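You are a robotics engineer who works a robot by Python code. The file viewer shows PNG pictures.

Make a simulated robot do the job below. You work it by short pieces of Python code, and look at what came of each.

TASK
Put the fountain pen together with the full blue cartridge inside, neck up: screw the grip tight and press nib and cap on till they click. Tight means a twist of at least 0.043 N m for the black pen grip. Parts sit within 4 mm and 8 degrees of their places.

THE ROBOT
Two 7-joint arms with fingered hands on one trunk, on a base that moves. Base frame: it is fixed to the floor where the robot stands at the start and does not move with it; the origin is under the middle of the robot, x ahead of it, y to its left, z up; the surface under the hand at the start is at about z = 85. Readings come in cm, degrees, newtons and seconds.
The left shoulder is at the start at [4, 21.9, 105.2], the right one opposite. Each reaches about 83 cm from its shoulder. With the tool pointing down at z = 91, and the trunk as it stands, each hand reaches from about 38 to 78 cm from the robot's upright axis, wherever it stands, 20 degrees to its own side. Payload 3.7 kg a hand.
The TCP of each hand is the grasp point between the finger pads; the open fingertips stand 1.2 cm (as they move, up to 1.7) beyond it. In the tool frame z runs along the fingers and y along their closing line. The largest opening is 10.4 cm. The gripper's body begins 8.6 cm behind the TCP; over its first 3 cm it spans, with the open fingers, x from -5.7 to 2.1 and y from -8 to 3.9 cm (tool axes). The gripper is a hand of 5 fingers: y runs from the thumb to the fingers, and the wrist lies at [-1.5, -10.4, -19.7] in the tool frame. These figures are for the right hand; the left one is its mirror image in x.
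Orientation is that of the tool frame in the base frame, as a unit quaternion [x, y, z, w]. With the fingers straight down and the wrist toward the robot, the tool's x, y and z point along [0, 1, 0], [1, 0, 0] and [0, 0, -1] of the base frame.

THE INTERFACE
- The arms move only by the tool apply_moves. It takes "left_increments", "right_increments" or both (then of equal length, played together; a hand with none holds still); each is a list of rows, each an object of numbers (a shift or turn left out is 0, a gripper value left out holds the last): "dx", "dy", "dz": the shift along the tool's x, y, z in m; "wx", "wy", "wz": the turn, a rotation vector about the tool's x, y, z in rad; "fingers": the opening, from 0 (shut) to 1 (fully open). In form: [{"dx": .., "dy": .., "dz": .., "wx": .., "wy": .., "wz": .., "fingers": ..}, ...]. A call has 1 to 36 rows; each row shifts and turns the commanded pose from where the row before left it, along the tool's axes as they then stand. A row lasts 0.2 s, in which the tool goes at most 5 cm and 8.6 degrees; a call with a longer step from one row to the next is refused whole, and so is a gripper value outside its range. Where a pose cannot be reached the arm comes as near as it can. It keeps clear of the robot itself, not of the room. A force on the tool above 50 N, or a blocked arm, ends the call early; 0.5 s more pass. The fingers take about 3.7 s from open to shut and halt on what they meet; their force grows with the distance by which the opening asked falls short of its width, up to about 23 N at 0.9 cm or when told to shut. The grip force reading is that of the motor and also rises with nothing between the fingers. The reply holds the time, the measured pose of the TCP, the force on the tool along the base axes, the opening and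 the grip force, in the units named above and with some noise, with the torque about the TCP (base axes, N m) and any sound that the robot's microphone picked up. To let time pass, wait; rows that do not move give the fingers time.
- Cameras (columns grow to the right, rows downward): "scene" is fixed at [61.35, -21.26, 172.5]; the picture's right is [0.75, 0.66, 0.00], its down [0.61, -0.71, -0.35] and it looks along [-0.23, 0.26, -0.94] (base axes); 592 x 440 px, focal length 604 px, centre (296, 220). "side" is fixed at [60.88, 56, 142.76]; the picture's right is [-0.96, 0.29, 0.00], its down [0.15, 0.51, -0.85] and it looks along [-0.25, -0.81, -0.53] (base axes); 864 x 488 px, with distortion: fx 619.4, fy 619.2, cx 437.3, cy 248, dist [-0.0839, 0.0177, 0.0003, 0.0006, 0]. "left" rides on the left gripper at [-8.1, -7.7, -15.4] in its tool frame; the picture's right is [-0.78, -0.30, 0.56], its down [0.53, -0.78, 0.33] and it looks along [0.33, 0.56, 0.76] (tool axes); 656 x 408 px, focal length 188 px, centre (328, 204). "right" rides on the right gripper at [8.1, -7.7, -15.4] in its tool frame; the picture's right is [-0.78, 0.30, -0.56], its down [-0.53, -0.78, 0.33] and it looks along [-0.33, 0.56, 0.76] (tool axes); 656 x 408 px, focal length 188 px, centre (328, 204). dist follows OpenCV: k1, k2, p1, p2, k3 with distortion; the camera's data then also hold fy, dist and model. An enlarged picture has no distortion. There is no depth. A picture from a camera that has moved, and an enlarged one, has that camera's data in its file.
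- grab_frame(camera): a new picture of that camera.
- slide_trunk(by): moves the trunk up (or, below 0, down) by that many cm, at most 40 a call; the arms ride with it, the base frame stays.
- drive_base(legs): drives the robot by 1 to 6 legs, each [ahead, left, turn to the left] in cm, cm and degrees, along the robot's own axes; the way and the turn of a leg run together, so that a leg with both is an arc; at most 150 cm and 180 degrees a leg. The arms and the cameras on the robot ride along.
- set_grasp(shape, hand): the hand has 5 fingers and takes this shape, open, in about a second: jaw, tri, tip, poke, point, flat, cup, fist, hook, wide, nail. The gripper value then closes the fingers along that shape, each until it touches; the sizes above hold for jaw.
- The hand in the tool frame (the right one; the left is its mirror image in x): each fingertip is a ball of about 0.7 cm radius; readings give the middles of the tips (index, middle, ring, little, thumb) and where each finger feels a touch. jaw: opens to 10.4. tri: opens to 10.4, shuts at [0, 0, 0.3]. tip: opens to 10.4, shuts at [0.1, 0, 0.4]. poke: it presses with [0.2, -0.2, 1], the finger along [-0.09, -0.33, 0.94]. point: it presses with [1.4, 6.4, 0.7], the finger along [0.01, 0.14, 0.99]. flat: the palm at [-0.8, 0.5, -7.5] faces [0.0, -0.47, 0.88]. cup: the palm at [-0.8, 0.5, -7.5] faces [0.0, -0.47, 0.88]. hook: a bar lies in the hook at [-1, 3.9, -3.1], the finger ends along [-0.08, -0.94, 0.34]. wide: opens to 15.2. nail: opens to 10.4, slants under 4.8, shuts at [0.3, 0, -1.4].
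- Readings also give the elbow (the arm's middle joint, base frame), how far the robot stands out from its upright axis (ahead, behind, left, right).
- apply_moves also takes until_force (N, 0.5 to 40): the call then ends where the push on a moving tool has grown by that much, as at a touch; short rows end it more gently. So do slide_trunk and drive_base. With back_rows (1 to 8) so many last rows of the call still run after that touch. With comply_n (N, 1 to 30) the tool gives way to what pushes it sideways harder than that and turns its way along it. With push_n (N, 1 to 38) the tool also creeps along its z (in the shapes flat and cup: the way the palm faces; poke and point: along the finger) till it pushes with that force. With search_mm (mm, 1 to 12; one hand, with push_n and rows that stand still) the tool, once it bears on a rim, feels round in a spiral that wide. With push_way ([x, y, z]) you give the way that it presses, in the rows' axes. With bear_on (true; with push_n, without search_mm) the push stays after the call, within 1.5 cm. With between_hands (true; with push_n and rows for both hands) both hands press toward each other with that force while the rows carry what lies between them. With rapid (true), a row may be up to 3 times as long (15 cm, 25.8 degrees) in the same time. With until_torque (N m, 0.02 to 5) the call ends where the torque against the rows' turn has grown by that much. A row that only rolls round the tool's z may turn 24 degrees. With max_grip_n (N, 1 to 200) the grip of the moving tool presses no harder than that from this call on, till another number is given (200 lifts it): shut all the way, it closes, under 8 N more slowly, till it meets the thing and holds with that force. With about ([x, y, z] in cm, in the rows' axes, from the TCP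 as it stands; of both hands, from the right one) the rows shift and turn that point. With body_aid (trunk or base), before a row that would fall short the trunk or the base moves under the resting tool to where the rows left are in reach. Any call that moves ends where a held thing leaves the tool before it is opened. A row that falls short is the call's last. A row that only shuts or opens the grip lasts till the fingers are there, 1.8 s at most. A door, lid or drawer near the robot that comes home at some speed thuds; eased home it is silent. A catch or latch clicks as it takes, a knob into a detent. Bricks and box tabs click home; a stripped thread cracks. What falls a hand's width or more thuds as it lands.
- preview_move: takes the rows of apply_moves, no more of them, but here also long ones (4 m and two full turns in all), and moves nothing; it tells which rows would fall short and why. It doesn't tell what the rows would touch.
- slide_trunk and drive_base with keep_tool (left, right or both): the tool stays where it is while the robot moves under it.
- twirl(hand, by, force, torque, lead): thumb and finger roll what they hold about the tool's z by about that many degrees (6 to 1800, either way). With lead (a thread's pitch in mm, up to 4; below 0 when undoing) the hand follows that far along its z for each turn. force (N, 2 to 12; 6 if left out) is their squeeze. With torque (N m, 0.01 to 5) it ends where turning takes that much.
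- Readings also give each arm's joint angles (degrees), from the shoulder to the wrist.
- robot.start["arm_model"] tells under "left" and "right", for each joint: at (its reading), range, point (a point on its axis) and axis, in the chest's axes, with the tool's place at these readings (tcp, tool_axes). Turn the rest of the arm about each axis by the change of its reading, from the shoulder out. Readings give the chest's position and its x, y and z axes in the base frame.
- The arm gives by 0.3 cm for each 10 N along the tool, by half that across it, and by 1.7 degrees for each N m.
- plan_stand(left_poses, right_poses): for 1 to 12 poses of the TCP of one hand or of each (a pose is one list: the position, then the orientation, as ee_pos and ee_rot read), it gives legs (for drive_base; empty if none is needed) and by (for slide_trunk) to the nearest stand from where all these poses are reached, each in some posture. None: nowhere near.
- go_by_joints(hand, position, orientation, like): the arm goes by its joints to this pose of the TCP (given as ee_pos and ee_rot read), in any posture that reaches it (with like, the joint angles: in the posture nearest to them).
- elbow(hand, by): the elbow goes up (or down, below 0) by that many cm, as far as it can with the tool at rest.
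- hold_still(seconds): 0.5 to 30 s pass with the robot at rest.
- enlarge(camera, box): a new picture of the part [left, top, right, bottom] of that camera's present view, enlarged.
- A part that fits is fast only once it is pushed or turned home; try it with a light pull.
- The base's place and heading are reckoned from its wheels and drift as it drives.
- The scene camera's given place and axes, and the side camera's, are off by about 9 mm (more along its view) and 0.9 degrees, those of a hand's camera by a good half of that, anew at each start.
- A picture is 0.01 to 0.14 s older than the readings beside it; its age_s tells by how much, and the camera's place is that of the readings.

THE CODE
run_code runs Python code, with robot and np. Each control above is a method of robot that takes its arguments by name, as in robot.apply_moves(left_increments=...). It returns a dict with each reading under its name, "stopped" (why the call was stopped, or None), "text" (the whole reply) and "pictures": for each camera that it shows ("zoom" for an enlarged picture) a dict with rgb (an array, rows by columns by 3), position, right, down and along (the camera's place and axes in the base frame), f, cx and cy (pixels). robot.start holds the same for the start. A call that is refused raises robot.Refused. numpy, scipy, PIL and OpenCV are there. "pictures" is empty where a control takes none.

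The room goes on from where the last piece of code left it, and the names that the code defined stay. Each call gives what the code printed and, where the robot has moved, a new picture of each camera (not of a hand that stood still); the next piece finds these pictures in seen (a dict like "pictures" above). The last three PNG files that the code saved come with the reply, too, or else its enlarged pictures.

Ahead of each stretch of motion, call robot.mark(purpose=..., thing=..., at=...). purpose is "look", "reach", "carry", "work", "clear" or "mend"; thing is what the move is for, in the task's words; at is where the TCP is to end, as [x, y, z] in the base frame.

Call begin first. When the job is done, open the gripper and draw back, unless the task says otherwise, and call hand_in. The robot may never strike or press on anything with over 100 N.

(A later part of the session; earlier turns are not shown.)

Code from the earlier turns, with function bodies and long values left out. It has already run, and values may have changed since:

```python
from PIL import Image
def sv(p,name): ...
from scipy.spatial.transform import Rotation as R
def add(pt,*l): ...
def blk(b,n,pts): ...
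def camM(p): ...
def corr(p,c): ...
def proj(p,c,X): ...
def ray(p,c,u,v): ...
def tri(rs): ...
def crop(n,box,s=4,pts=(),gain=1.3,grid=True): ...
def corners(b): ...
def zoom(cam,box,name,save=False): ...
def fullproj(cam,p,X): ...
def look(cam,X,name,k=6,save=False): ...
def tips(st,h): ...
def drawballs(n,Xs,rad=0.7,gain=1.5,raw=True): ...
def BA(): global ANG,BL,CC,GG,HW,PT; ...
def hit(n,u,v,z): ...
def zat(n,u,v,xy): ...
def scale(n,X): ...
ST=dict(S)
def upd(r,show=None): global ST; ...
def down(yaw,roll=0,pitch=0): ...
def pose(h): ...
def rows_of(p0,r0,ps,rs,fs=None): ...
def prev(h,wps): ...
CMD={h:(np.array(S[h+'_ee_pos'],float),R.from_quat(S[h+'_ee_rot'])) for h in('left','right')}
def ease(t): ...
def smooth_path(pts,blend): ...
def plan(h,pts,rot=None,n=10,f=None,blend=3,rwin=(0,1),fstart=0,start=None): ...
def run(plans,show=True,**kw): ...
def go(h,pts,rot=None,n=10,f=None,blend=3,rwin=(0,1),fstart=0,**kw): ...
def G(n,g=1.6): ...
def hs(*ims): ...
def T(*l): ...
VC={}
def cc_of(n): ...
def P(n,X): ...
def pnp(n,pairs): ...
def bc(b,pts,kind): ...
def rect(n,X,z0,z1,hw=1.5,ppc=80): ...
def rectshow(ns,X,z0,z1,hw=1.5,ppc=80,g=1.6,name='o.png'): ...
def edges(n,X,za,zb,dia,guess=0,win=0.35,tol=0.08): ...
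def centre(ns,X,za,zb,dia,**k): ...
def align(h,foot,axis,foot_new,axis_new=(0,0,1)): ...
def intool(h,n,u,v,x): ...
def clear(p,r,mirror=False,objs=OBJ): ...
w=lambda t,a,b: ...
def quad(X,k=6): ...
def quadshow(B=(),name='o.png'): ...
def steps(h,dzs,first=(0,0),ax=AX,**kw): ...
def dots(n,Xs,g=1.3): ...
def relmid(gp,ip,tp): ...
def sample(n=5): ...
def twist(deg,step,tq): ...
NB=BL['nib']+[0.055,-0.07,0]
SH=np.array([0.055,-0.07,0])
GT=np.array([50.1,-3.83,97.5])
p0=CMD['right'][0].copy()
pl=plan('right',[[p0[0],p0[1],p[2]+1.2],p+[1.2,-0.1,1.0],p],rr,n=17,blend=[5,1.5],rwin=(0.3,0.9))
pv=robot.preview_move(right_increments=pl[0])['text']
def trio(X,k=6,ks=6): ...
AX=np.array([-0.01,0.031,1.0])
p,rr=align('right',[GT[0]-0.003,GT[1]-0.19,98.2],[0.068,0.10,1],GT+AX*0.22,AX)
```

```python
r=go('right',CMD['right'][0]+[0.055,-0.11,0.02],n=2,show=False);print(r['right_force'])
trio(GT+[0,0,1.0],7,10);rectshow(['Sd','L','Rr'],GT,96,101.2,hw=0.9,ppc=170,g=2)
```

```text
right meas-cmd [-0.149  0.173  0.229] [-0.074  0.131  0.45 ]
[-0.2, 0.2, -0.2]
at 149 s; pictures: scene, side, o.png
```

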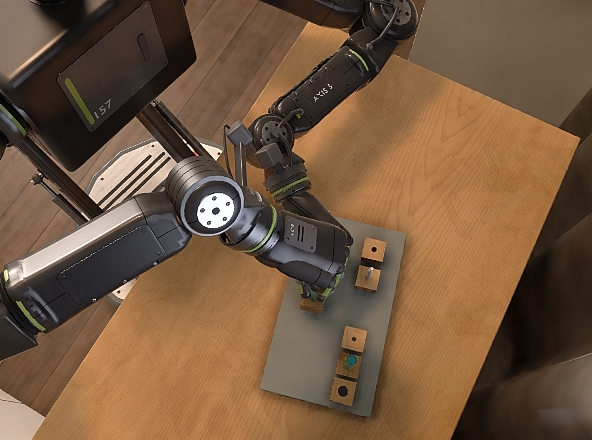

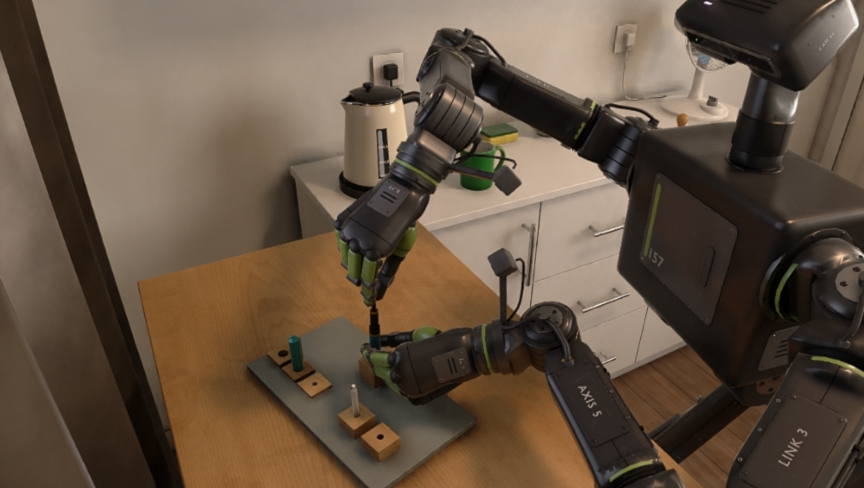

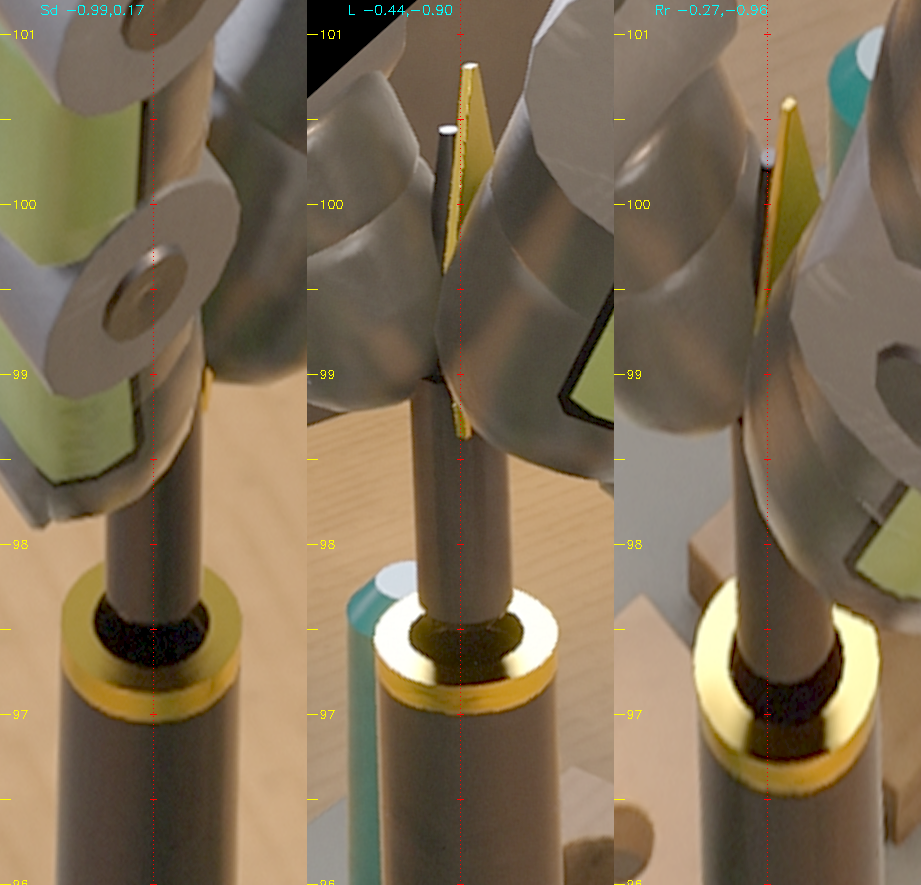

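```python
robot.mark(purpose='work',thing='nib',at=[50.1,-3.9,98.6])
r=steps('right',[-.05,-.06,-.07,-.08,-.1,-.1,-.1,-.1,-.1,-.1,-.1,-.1,-.1,-.1],ax=AX,until_force=3)
trio(GT+[0,0,0.5],7,10);rectshow(['Sd','L','Rr'],GT,95.5,100.7,hw=0.9,ppc=170,g=2)
```

```text
t: 152.4
right_ee_pos: [50.19, -3.95, 98.59]
right_ee_rot: [0.443, 0.891, -0.003, 0.103]
right_force: [0.1, -0.9, 1.2]
right_moment: [-0.01, -0.01, -0.02]
right_opening: 0.08
right_finger_force: 6.7
right_shape: tip
right_fingertips: [[0.12, 0.59, 0.37], [-0.89, -0.21, -5.83], [-2.49, -0.41, -6.55], [-3.64, -0.47, -7.01], [0.05, -0.73, 0.29]]
right_touch: [[0.12, 0.1, 0.48], -, -, -, [0.05, -0.38, 0.38]]
right_joint angles: [115.2, 32.4, -97.2, 108.0, -103.3, 63.3, -137.6]
right_elbow: [29.34, -37.23, 116.94]
right joints allow a turn about the tool's z of: [340.0, -20.0]
heard: snap
stopped in row 14 (right hand): the force on the tool changed by as much as was asked; the commanded pose now lies on the row's line, as far along as the tool got
right meas-cmd [-0.001  0.142  0.309] [-0.074  0.131  0.45 ]
at 152 s; pictures: scene, right, side, o.png
```

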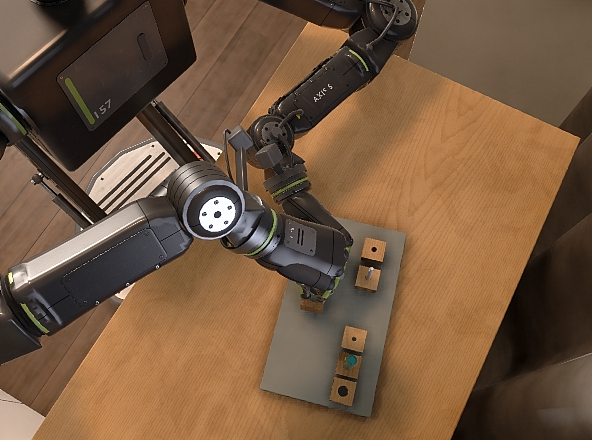

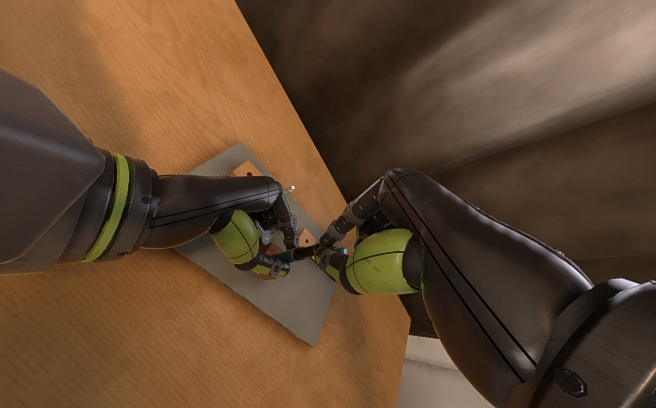

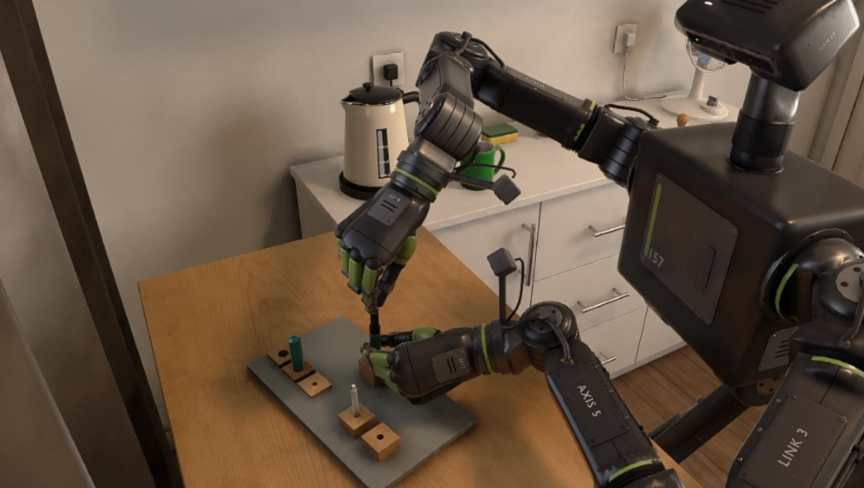

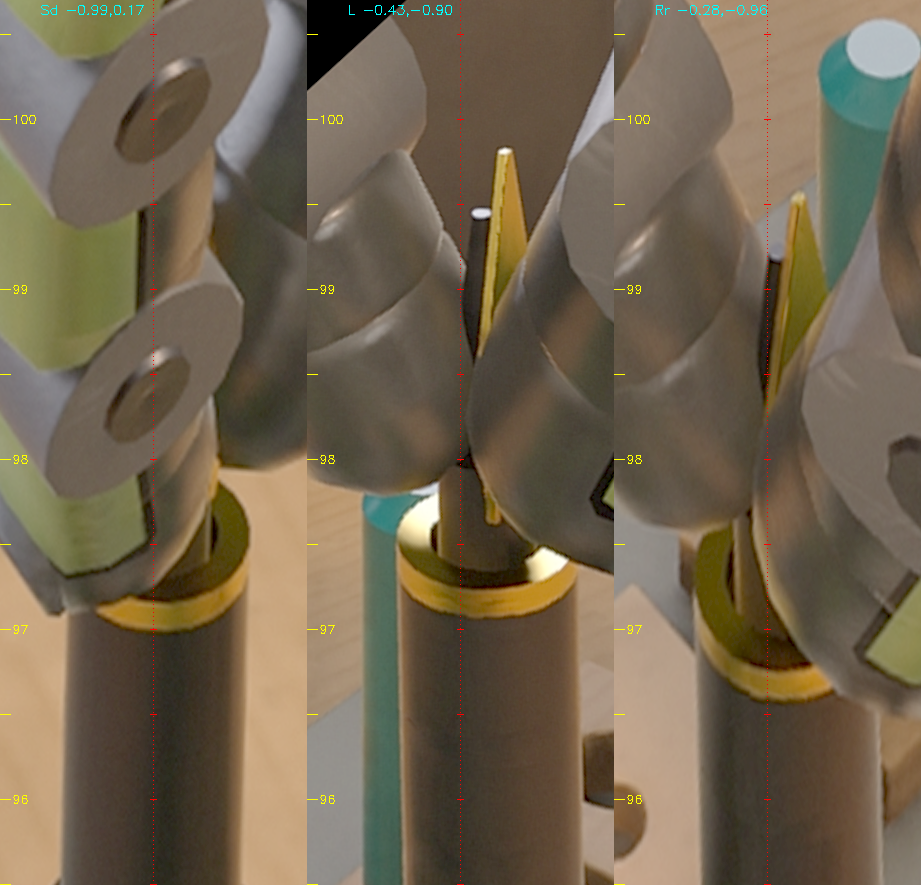

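```python
r=steps('right',[.07,.07,.07,0,0,0],ax=AX);print(r.get('left_mean force'))
trio(GT+[0,0,0.5],7,10);rectshow(['Sd','L','Rr'],GT,95.5,100.7,hw=0.9,ppc=170,g=2)
```

```text
t: 153.8
right_ee_pos: [50.15, -3.95, 98.74]
right_ee_rot: [0.443, 0.891, -0.003, 0.103]
right_force: [1.1, -0.1, -3.7]
right_mean force: [0.77, -0.25, -3.31]
right_moment: [-0.01, -0.04, -0.01]
right_opening: 0.07
right_finger_force: 6.4
right_shape: tip
right_fingertips: [[0.12, 0.59, 0.37], [-0.89, -0.21, -5.83], [-2.49, -0.41, -6.55], [-3.64, -0.47, -7.01], [0.05, -0.73, 0.29]]
right_touch: [[0.08, 0.1, 0.48], -, -, -, [0.13, -0.27, 0.36]]
right_joint angles: [115.3, 32.4, -97.1, 108.1, -103.2, 63.4, -137.6]
right_elbow: [29.36, -37.06, 116.95]
right joints allow a turn about the tool's z of: [340.0, -20.0]
right meas-cmd [-0.038  0.133  0.169] [-0.074  0.131  0.45 ]
[0.09, -2.5, 0.5]
at 154 s; pictures: scene, side, o.png
```

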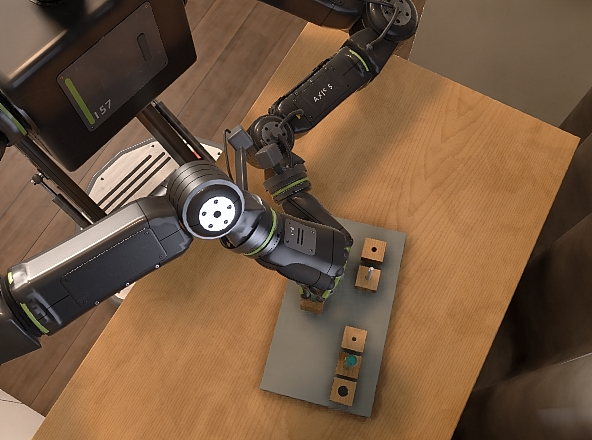

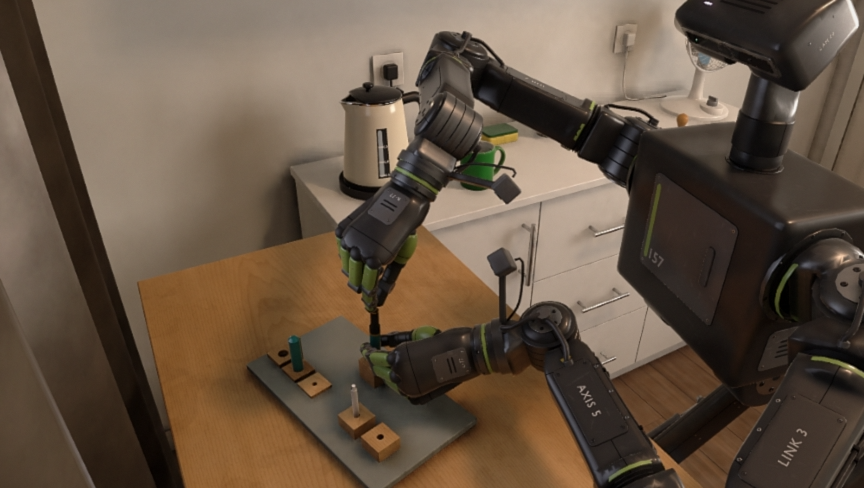

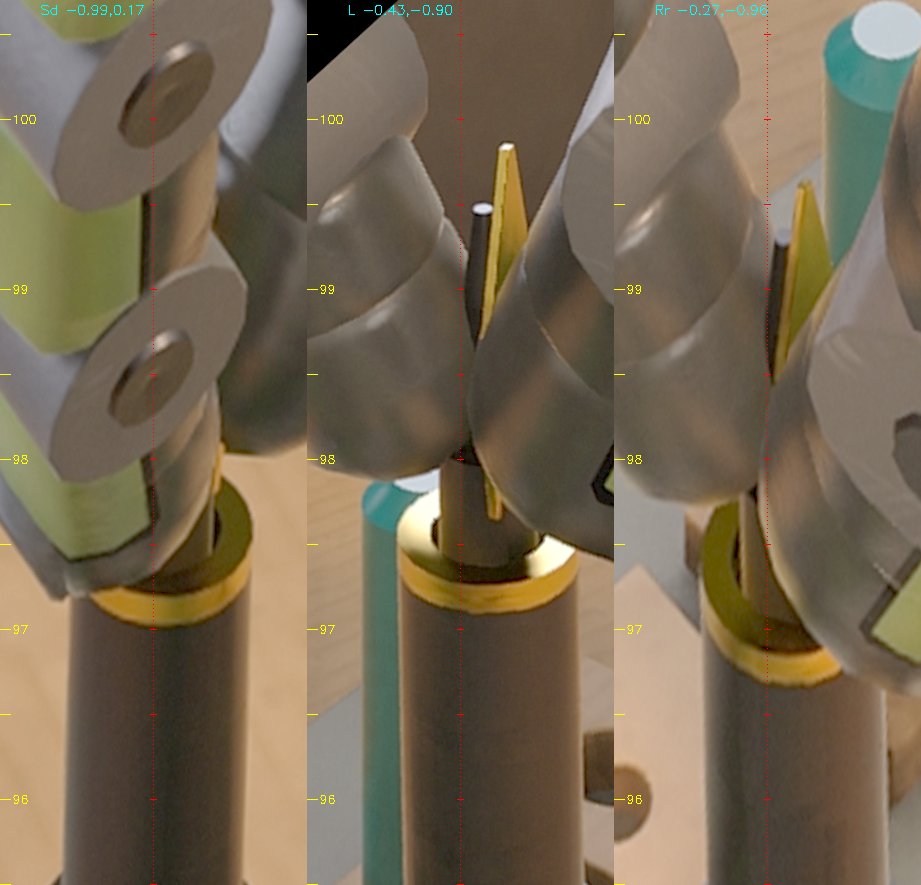

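```python
CT=PT['cap_top']+[0.06,-0.07,0];RC=down(-25)
pc=np.array([CT[0],CT[1],90.85])-RC.apply([0.03,-0.05,0.35])+[0.15,-0.2,-0.25]
hov=pc+[0,0,3.2];p0=CMD['right'][0].copy()
robot.mark(purpose='clear',thing='nib',at=[float(p0[0]),float(p0[1]),102])
r=upd(robot.apply_moves(right_increments=[{'fingers':0.14}]));print(r['right_opening'],[l for l in r['text'].split('\n') if 'heard' in l])
robot.mark(purpose='reach',thing='cap',at=[float(v) for v in pc])
pl=plan('right',[p0+[0,0,4.4],[hov[0],hov[1],102.0],hov],RC,n=22,f=0.28,blend=[1.8,4],rwin=(0.06,0.85))
O3={'pen':(np.array([50.08,-3.87,99.9]),0.35),'cap':(CT,0.73)}
p,rr=CMD['right'];cl=[]
for q in pl[0]:
    p=p+rr.apply([q['dx'],q['dy'],q['dz']])*100;rr=rr*R.from_rotvec([q['wx'],q['wy'],q['wz']]);cl.append(list(clear(p+[-0.15,0.1,0.2],rr,True,O3).values()))
print(np.array(cl).T,max(np.degrees(np.linalg.norm([q['wx'],q['wy'],q['wz']])) for q in pl[0]))
pv=robot.preview_move(right_increments=pl[0])['text'];print(pv)
if pv.startswith('every') and np.min(cl[6:])>0.5:
    r=run({'right':pl});print(r['left_force'])
    X=CT+[0,0,0.5];quad(X);quadshow(tips(ST,'right')[[0,4]])
    look('side',GT,'sp',6);look('left',GT,'lp',5);Image.fromarray(hs(G('sp')[:,200:700],G('lp'))).save('o2.png')
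```

```text
1.63 []
[[ 0.273  0.273  0.273  0.335  0.836  1.546  2.018  2.174  2.707  3.616  4.752  5.778  6.487  6.669  6.436  6.024  5.565  5.179  4.844  4.639  4.48   4.426]
 [10.28  10.467 10.785 11.217 11.768 12.314 12.165 11.354 10.543  9.854  9.342  8.877  8.131  7.008  5.775  4.59   3.547  2.68   1.998  1.513  1.226  1.132]] 5.646834498754043
every row is in reach
right fingertips at the last pose, as now bent (base frame): [[61.5, -8.6, 94.1], [59.5, -8.7, 99.5], [58.4, -10.1, 100.4], [57.8, -11.1, 100.8], [58.6, -7.4, 94.2]]
t: 160.5
right_ee_pos: [59.94, -8.09, 94.44]
right_ee_rot: [0.843, 0.538, 0.0, -0.003]
right_force: [-0.6, -0.4, -0.4]
right_moment: [-0.01, -0.02, -0.02]
right_opening: 2.88
right_finger_force: 0.1
right_shape: tip
right_fingertips: [[-0.03, 2.13, 0.34], [-0.91, -0.33, -4.82], [-2.5, -0.68, -5.58], [-3.52, -0.84, -6.22], [-0.04, -2.27, 0.32]]
right_joint angles: [110.9, 16.8, -104.7, 79.2, -105.9, 82.9, -92.2]
right_elbow: [33.07, -29.17, 115.6]
right joints allow a turn about the tool's z of: [60.0, -60.0]
right meas-cmd [-0.153  0.112  0.29 ] [0.29  0.185 0.092]
[1.2, -3.0, 1.0]
at 161 s; pictures: scene, right, side, o.png, o2.png
```

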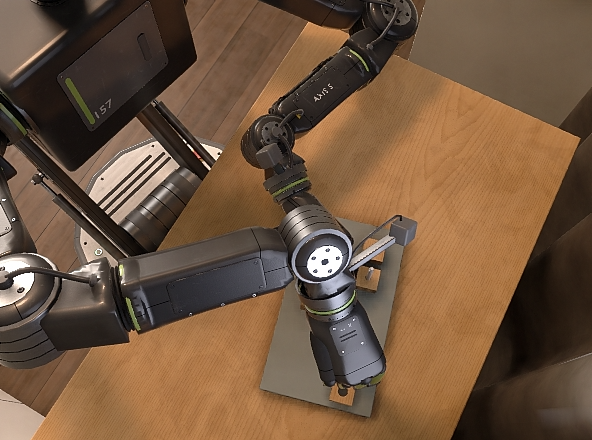

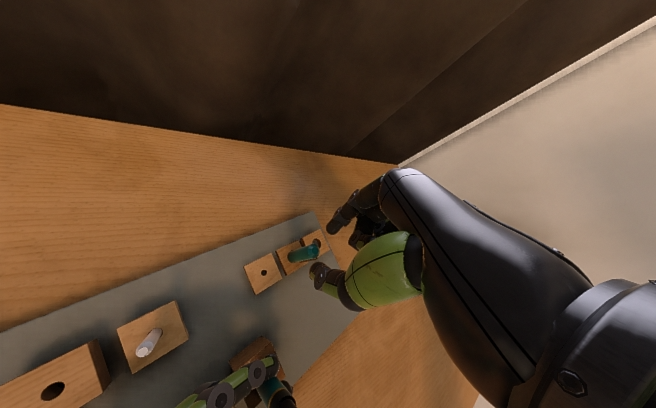

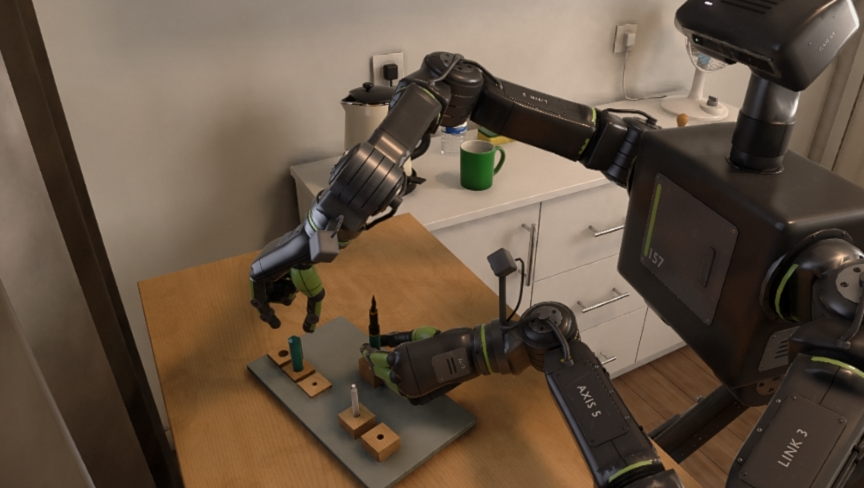

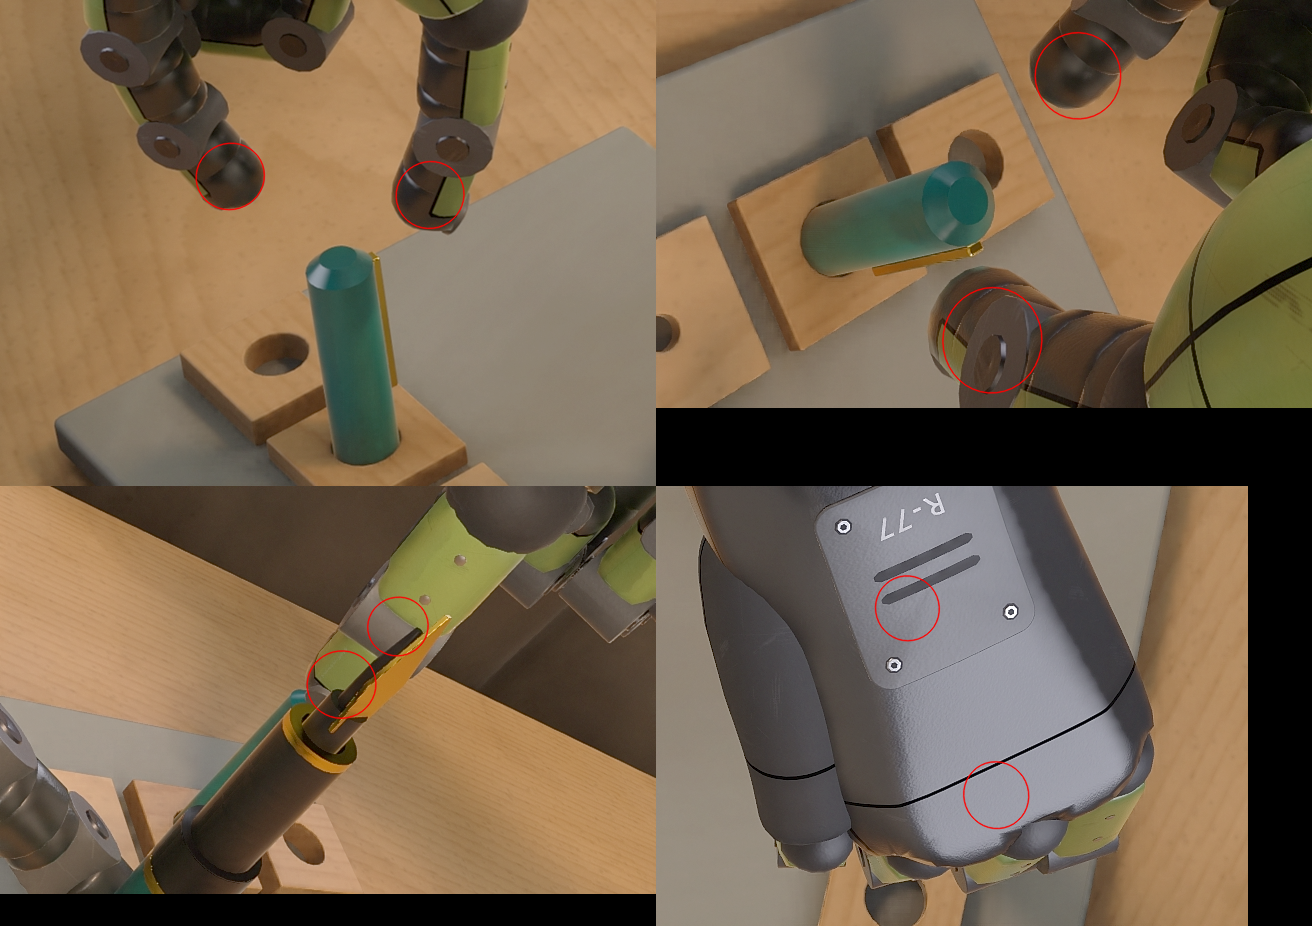

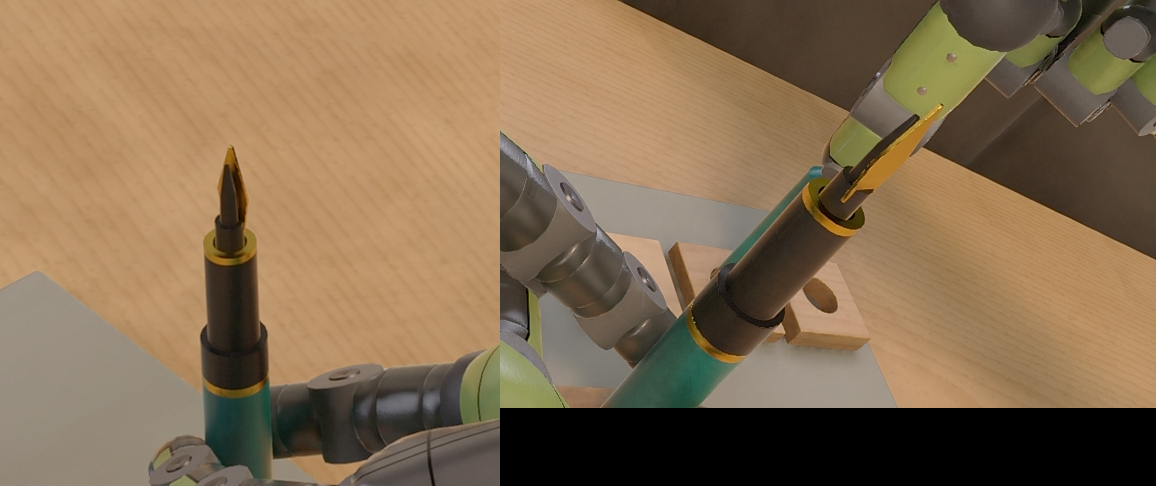

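```python
cs=np.vstack([corners('cap'),corners('grip'),corners('nib')])+[0.06,-0.07,0]
uv=np.array([(79,201),(215,136),(144,349),(343,73),(398,195),(50,216),(114,371)]);pp=P('Rr',cs)
prs=[(cs[np.argmin(np.linalg.norm(pp-q,axis=1))],*q) for q in uv]
pnp('Rr',prs+[(CT,310,201)]);pnp('L',[(BL['grip']+SH,305,357)])
a=T(('Sd',331,177),('Rr',415,67));b=T(('Sd',526,195),('Rr',322,320),('L',341,189));m=(a[0]+b[0])/2
g=T(('Sd',438,257),('Rr',310,201));print(a,b,m,g,CT,tips(ST,'right')[[0,4]].mean(0))
want=np.array([g[0][0],g[0][1],g[0][2]-1.35]);print(want-m,RC.inv().apply(want-m))
VC.pop('L');VC.pop('Rr');
```

```text
Rr pnp [ 0.045  0.008 -0.253  0.27  -0.045  0.031] [ 0.7 -0.  -4.   0.6  0.9  1.9 -0.1 -0.6  2.   1.6 -1.8 -0.4  0.1 -2.8  0.3 -0.4]
L pnp [-0.136 -0.002  0.021 -0.006  0.208 -0.016] [-0.2 -0. ]
(array([61.842, -8.941, 94.116]), [0.008, 0.008]) (array([57.94 , -6.935, 94.215]), [0.081, 0.01, 0.089]) [59.891 -7.938 94.165] (array([59.9  , -7.931, 92.29 ]), [0.001, 0.001]) [59.91  -7.954 92.263] [59.861 -8.091 94.11 ]
[ 0.009  0.007 -3.225] [0.01  0.005 3.225]
at 161 s; pictures: none, as the robot has not moved
```

```python
r=go('right',CMD['right'][0]+[0,0,-3.22],n=6,f=0.21,show=False)
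r=upd(robot.apply_moves(right_increments=[{'fingers':0.0}],max_grip_n=7.5),'right')
X=CT-[0,0,1.8];quad(X);quadshow()
```

```text
right meas-cmd [-0.003  0.142  0.26 ] [ 0.255  0.027 -0.005]
t: 163.4
right_ee_pos: [60.09, -8.05, 91.2]
right_ee_rot: [0.843, 0.538, 0.001, -0.001]
right_force: [0.1, -1.2, 0.0]
right_mean force: [-0.05, -0.25, 0.12]
right_moment: [-0.01, 0.02, 0.01]
right_opening: 1.06
right_finger_force: 7.4
right_shape: tip
right_fingertips: [[0.0, 1.18, 0.36], [-0.79, -0.41, -5.2], [-2.43, -0.73, -6.16], [-3.63, -0.87, -6.71], [-0.01, -1.08, 0.29]]
right_touch: [[0.2, 0.8, 0.38], -, -, -, [-0.16, -0.64, 0.3]]
right_joint angles: [109.0, 16.7, -107.5, 80.6, -107.4, 80.0, -89.2]
right_elbow: [33.33, -29.28, 114.52]
right joints allow a turn about the tool's z of: [70.0, -60.0]
at 163 s; pictures: scene, right, side, o.png
```

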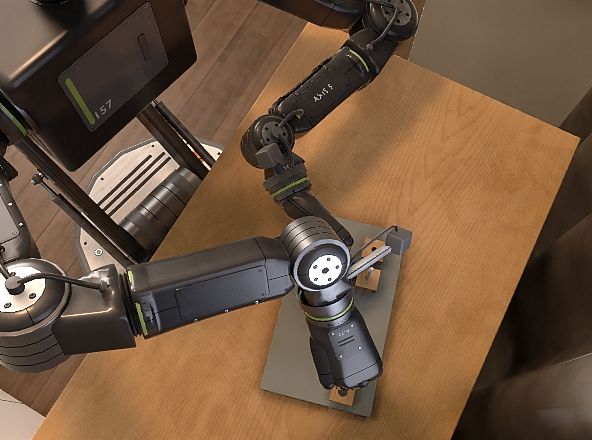

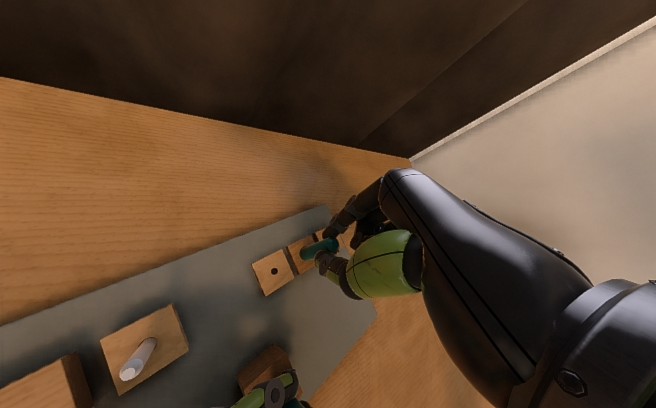

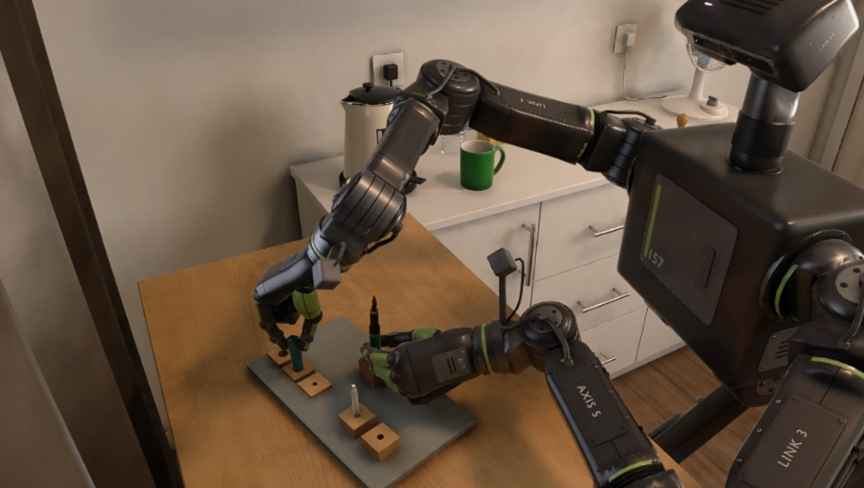

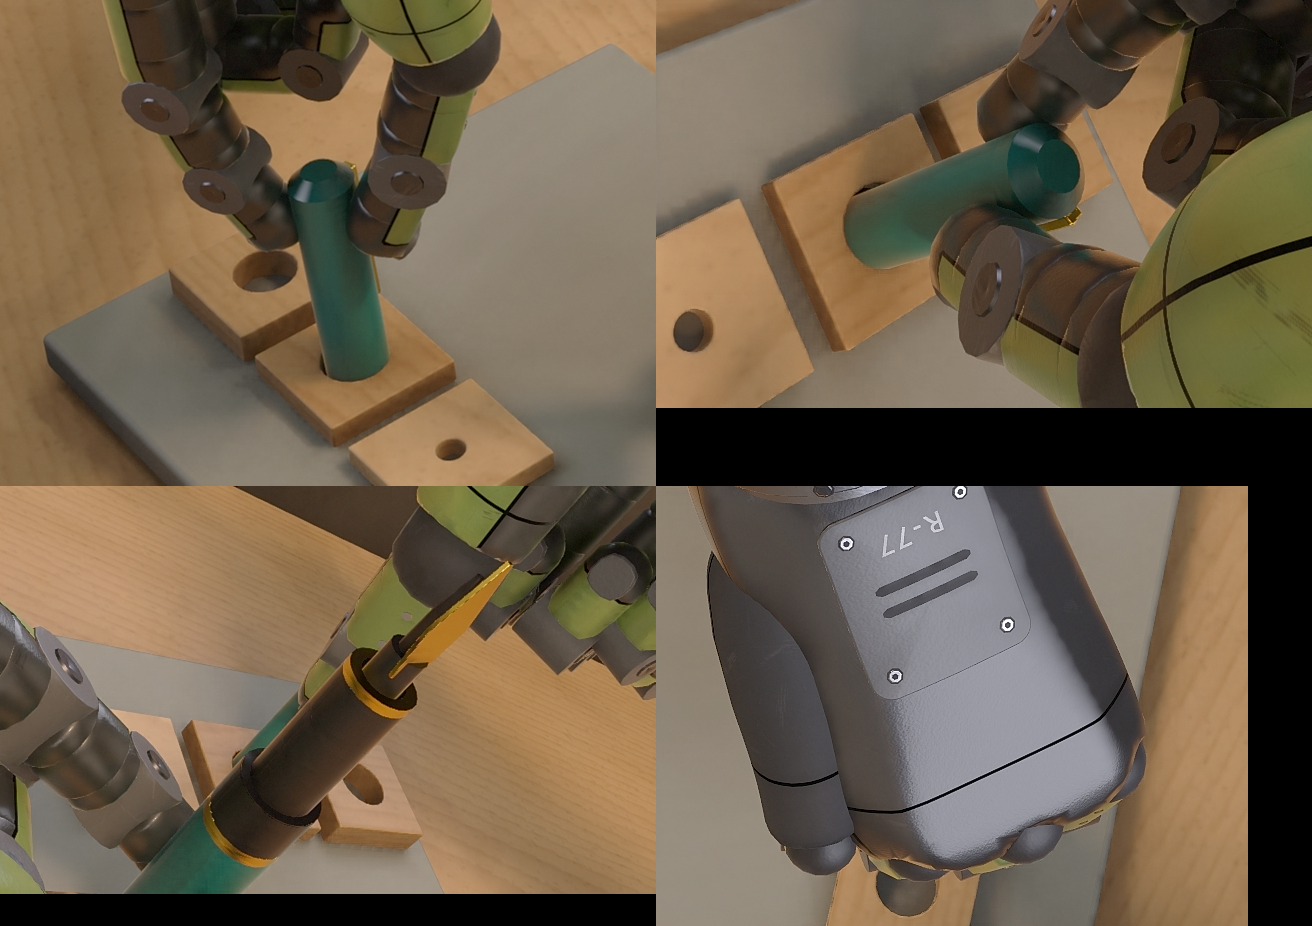

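```python
p0=CMD['right'][0].copy()
p,rr=align('right',[CT[0]-0.1,CT[1]+0.03,86.5],[0.025,-0.01,1],GT+AX*3.15,AX)
robot.mark(purpose='carry',thing='cap',at=[float(p[0]),float(p[1]),99.5])
pl=plan('right',[[p0[0],p0[1],p[2]+1.4],p+[1.3,-0.5,1.2],p],rr,n=18,blend=[5,1.5],rwin=(0.3,0.9))
pv=robot.preview_move(right_increments=pl[0])['text'];print(pv)
if pv.startswith('every'):
    r=run({'right':pl});print(r['left_force'])
    look('left',GT+[0,0,3],'L',2.2);look('right',GT+[0,0,3],'Rr',5);look('side',GT+[0,0,3],'Sd',5)
    rectshow(['Sd','L','Rr'],GT,93,107,hw=1.7,ppc=80)
```

```text
every row is in reach
right fingertips at the last pose, as now bent (base frame): [[51.3, -4.2, 105.0], [49.3, -4.1, 110.6], [48.3, -5.5, 111.5], [47.7, -6.4, 112.1], [49.2, -3.3, 105.0]]
t: 167.3
right_ee_pos: [50.07, -3.67, 105.55]
right_ee_rot: [0.843, 0.537, 0.002, 0.026]
right_force: [0.3, -0.4, -0.9]
right_moment: [-0.04, -0.03, -0.01]
right_opening: 1.06
right_finger_force: 7.3
right_shape: tip
right_fingertips: [[0.0, 1.18, 0.36], [-0.82, -0.27, -5.78], [-2.51, -0.37, -6.59], [-3.69, -0.58, -7.14], [0.1, -1.19, 0.26]]
right_touch: [[0.15, 0.72, 0.41], -, -, -, [0.06, -0.56, 0.4]]
right_joint angles: [125.4, 13.8, -97.9, 90.2, -95.2, 98.0, -84.6]
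right_elbow: [29.3, -27.61, 122.95]
right joints allow a turn about the tool's z of: [70.0, -80.0]
right meas-cmd [-0.126  0.159  0.455] [-0.042  0.208 -0.049]
[0.6, -3.2, 0.8]
at 167 s; pictures: scene, right, side, o.png
```

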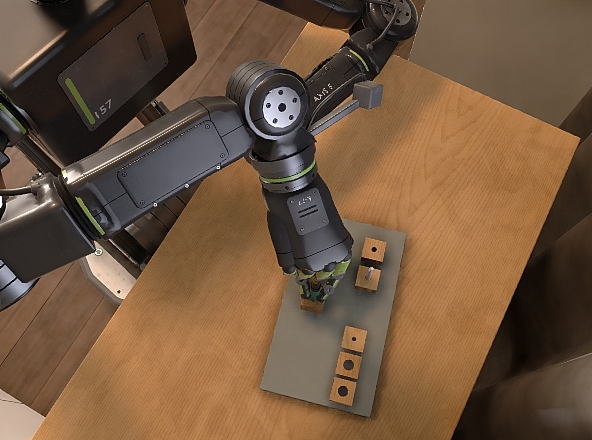

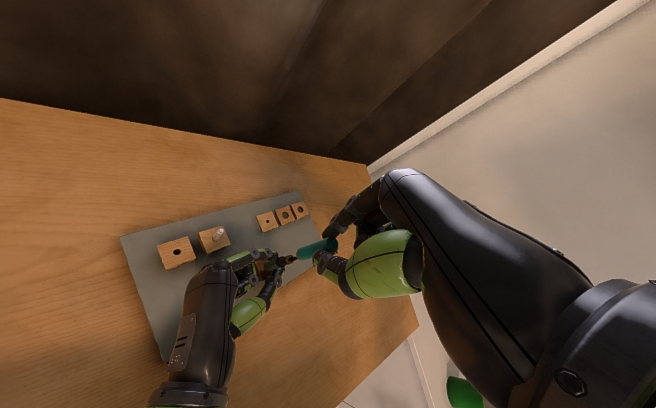

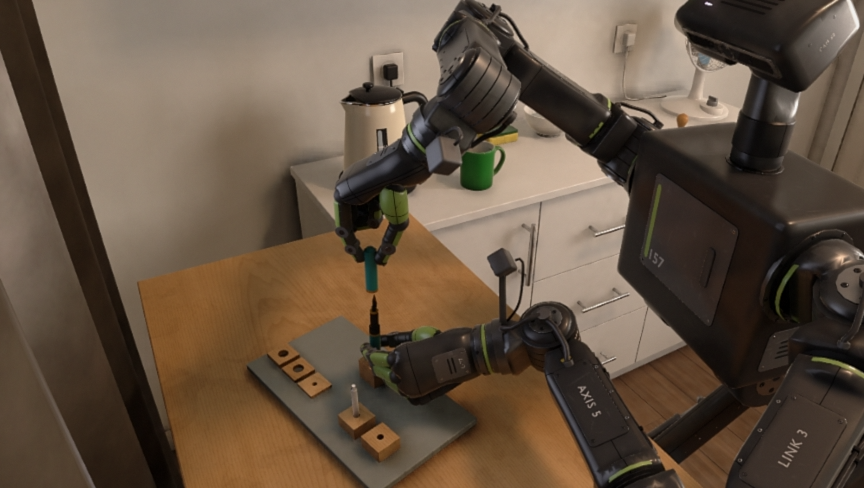

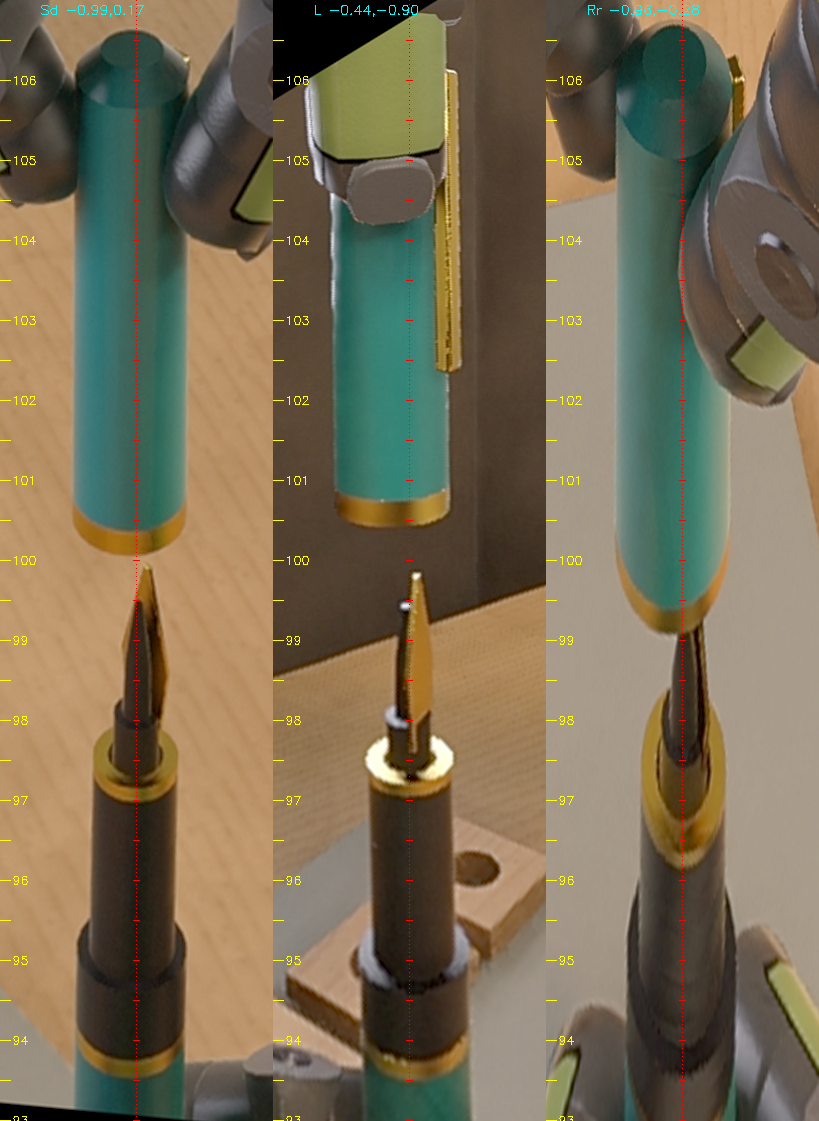

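```python
AX=np.array([-0.012,0.028,1.0])
p,rr=align('right',[GT[0]+0.11,GT[1]+0.18,100.55],[-0.006,0.017,1],GT+AX*0.35,AX)
r=go('right',[p+AX*2.0,p],rr,n=8,blend=0.4,rwin=(0,0.4),show=False);print(r['right_force'])
trio(GT,5,8);rectshow(['Sd','L','Rr'],GT,94,100.5,hw=1.2,ppc=130)
```

```text
right meas-cmd [-0.115  0.199  0.244] [0.162 0.15  0.108]
[-0.4, 0.2, -0.1]
at 169 s; pictures: scene, right, side, o.png
```

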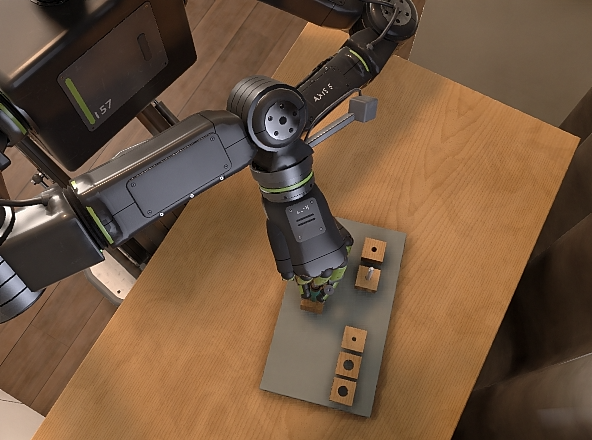

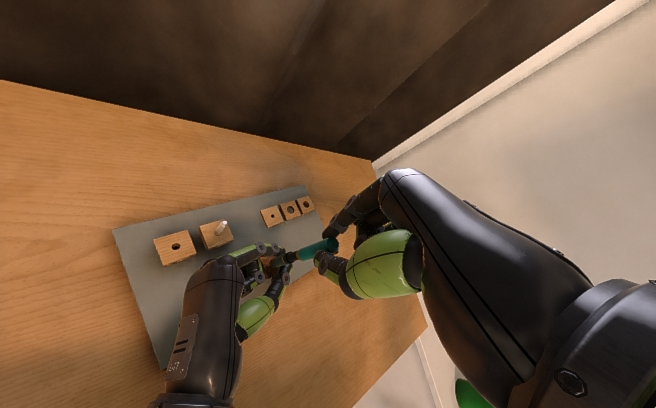

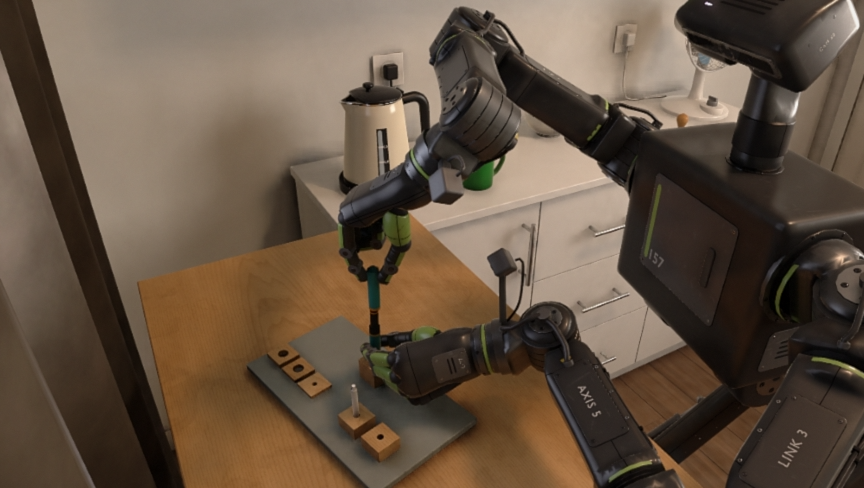

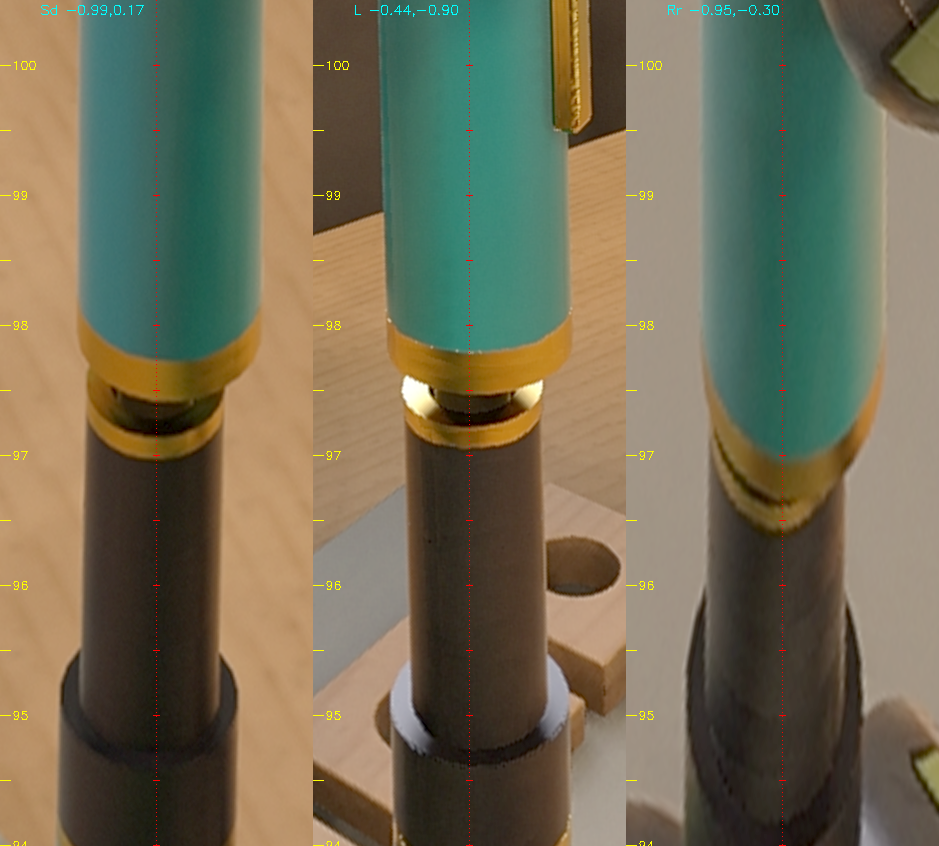

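```python
r=go('right',CMD['right'][0]+[0.10,0.003,-0.18],n=3,show=False);print(r['right_force'])
trio(GT,5,8);rectshow(['Sd','L','Rr'],GT,94,100.5,hw=1.2,ppc=130)
```

```text
right meas-cmd [-0.025  0.146  0.274] [0.162 0.15  0.108]
[0.3, 0.1, -1.0]
at 170 s; pictures: scene, side, o.png
```

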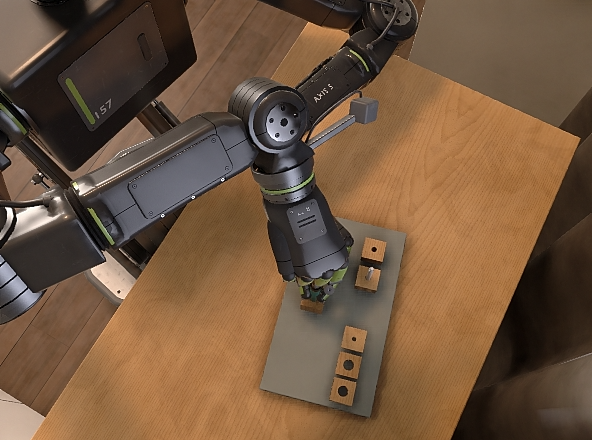

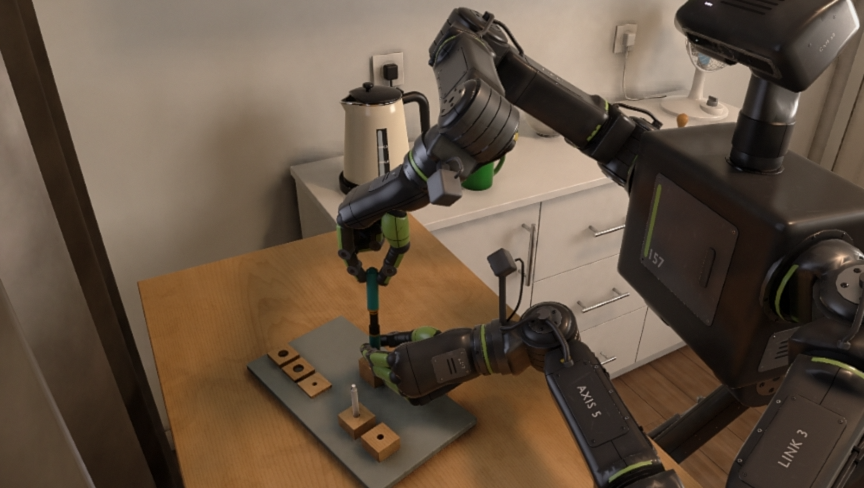

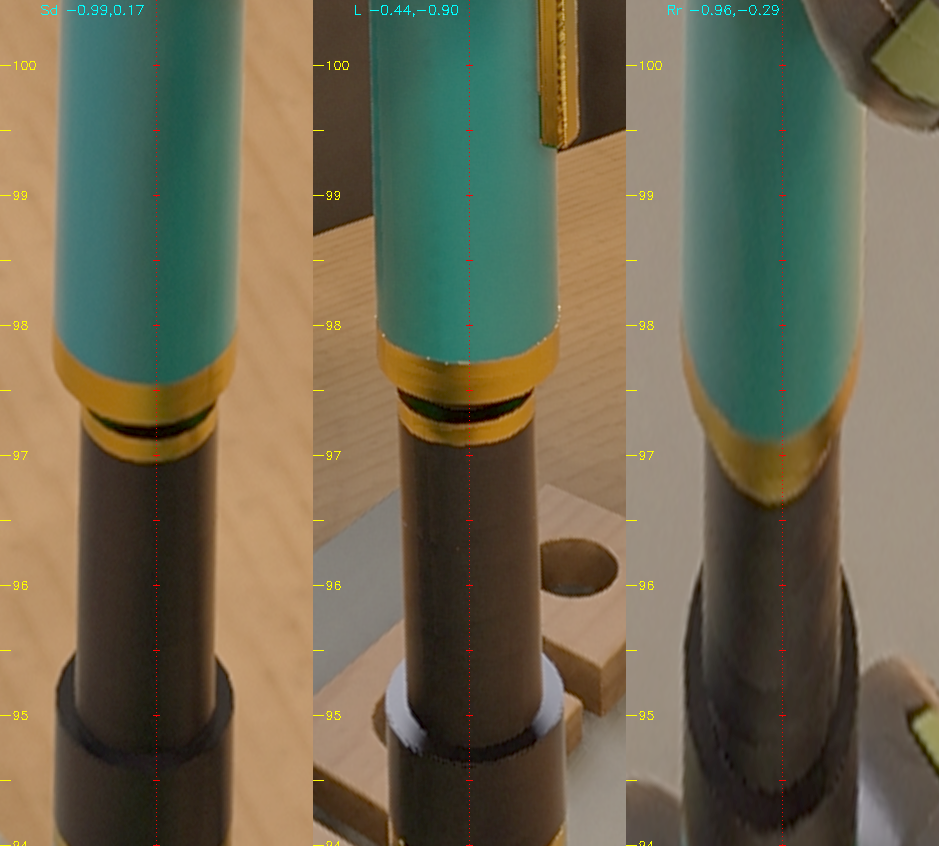

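```python
robot.mark(purpose='work',thing='cap',at=[50.1,-3.85,99.7])
r=steps('right',[-.06,-.07,-.08,-.1,-.15,-.25,-.3,-.35,-.35,-.3,-.2,-.15,-.1,-.1,-.1,-.1,-.1,-.1,-.1],first=(-0.015,0.02),ax=AX,until_force=3.5)
trio(GT,4,6);rectshow(['Sd','L','Rr'],GT,92.5,102.5,hw=1.5,ppc=100)
```

```text
t: 174.7
right_ee_pos: [50.15, -3.92, 99.82]
right_ee_rot: [0.842, 0.538, 0.003, 0.03]
right_force: [-0.6, 0.5, 1.3]
right_moment: [-0.02, 0.0, -0.01]
right_opening: 1.1
right_finger_force: 7.5
right_shape: tip
right_fingertips: [[0.12, 1.18, 0.34], [-0.82, -0.27, -5.78], [-2.51, -0.37, -6.59], [-3.69, -0.58, -7.14], [0.11, -1.15, 0.26]]
right_touch: [[0.12, 0.71, 0.26], -, -, -, [-0.01, -0.66, 0.26]]
right_joint angles: [120.9, 14.8, -101.1, 96.5, -99.6, 95.0, -78.3]
right_elbow: [30.67, -28.0, 121.02]
right joints allow a turn about the tool's z of: [90.0, -80.0]
stopped in row 19 (right hand): the force on the tool changed by as much as was asked; the commanded pose now lies on the row's line, as far along as the tool got
right meas-cmd [-0.026  0.092  0.664] [0.259 0.212 0.109]
at 175 s; pictures: scene, right, side, o.png
```

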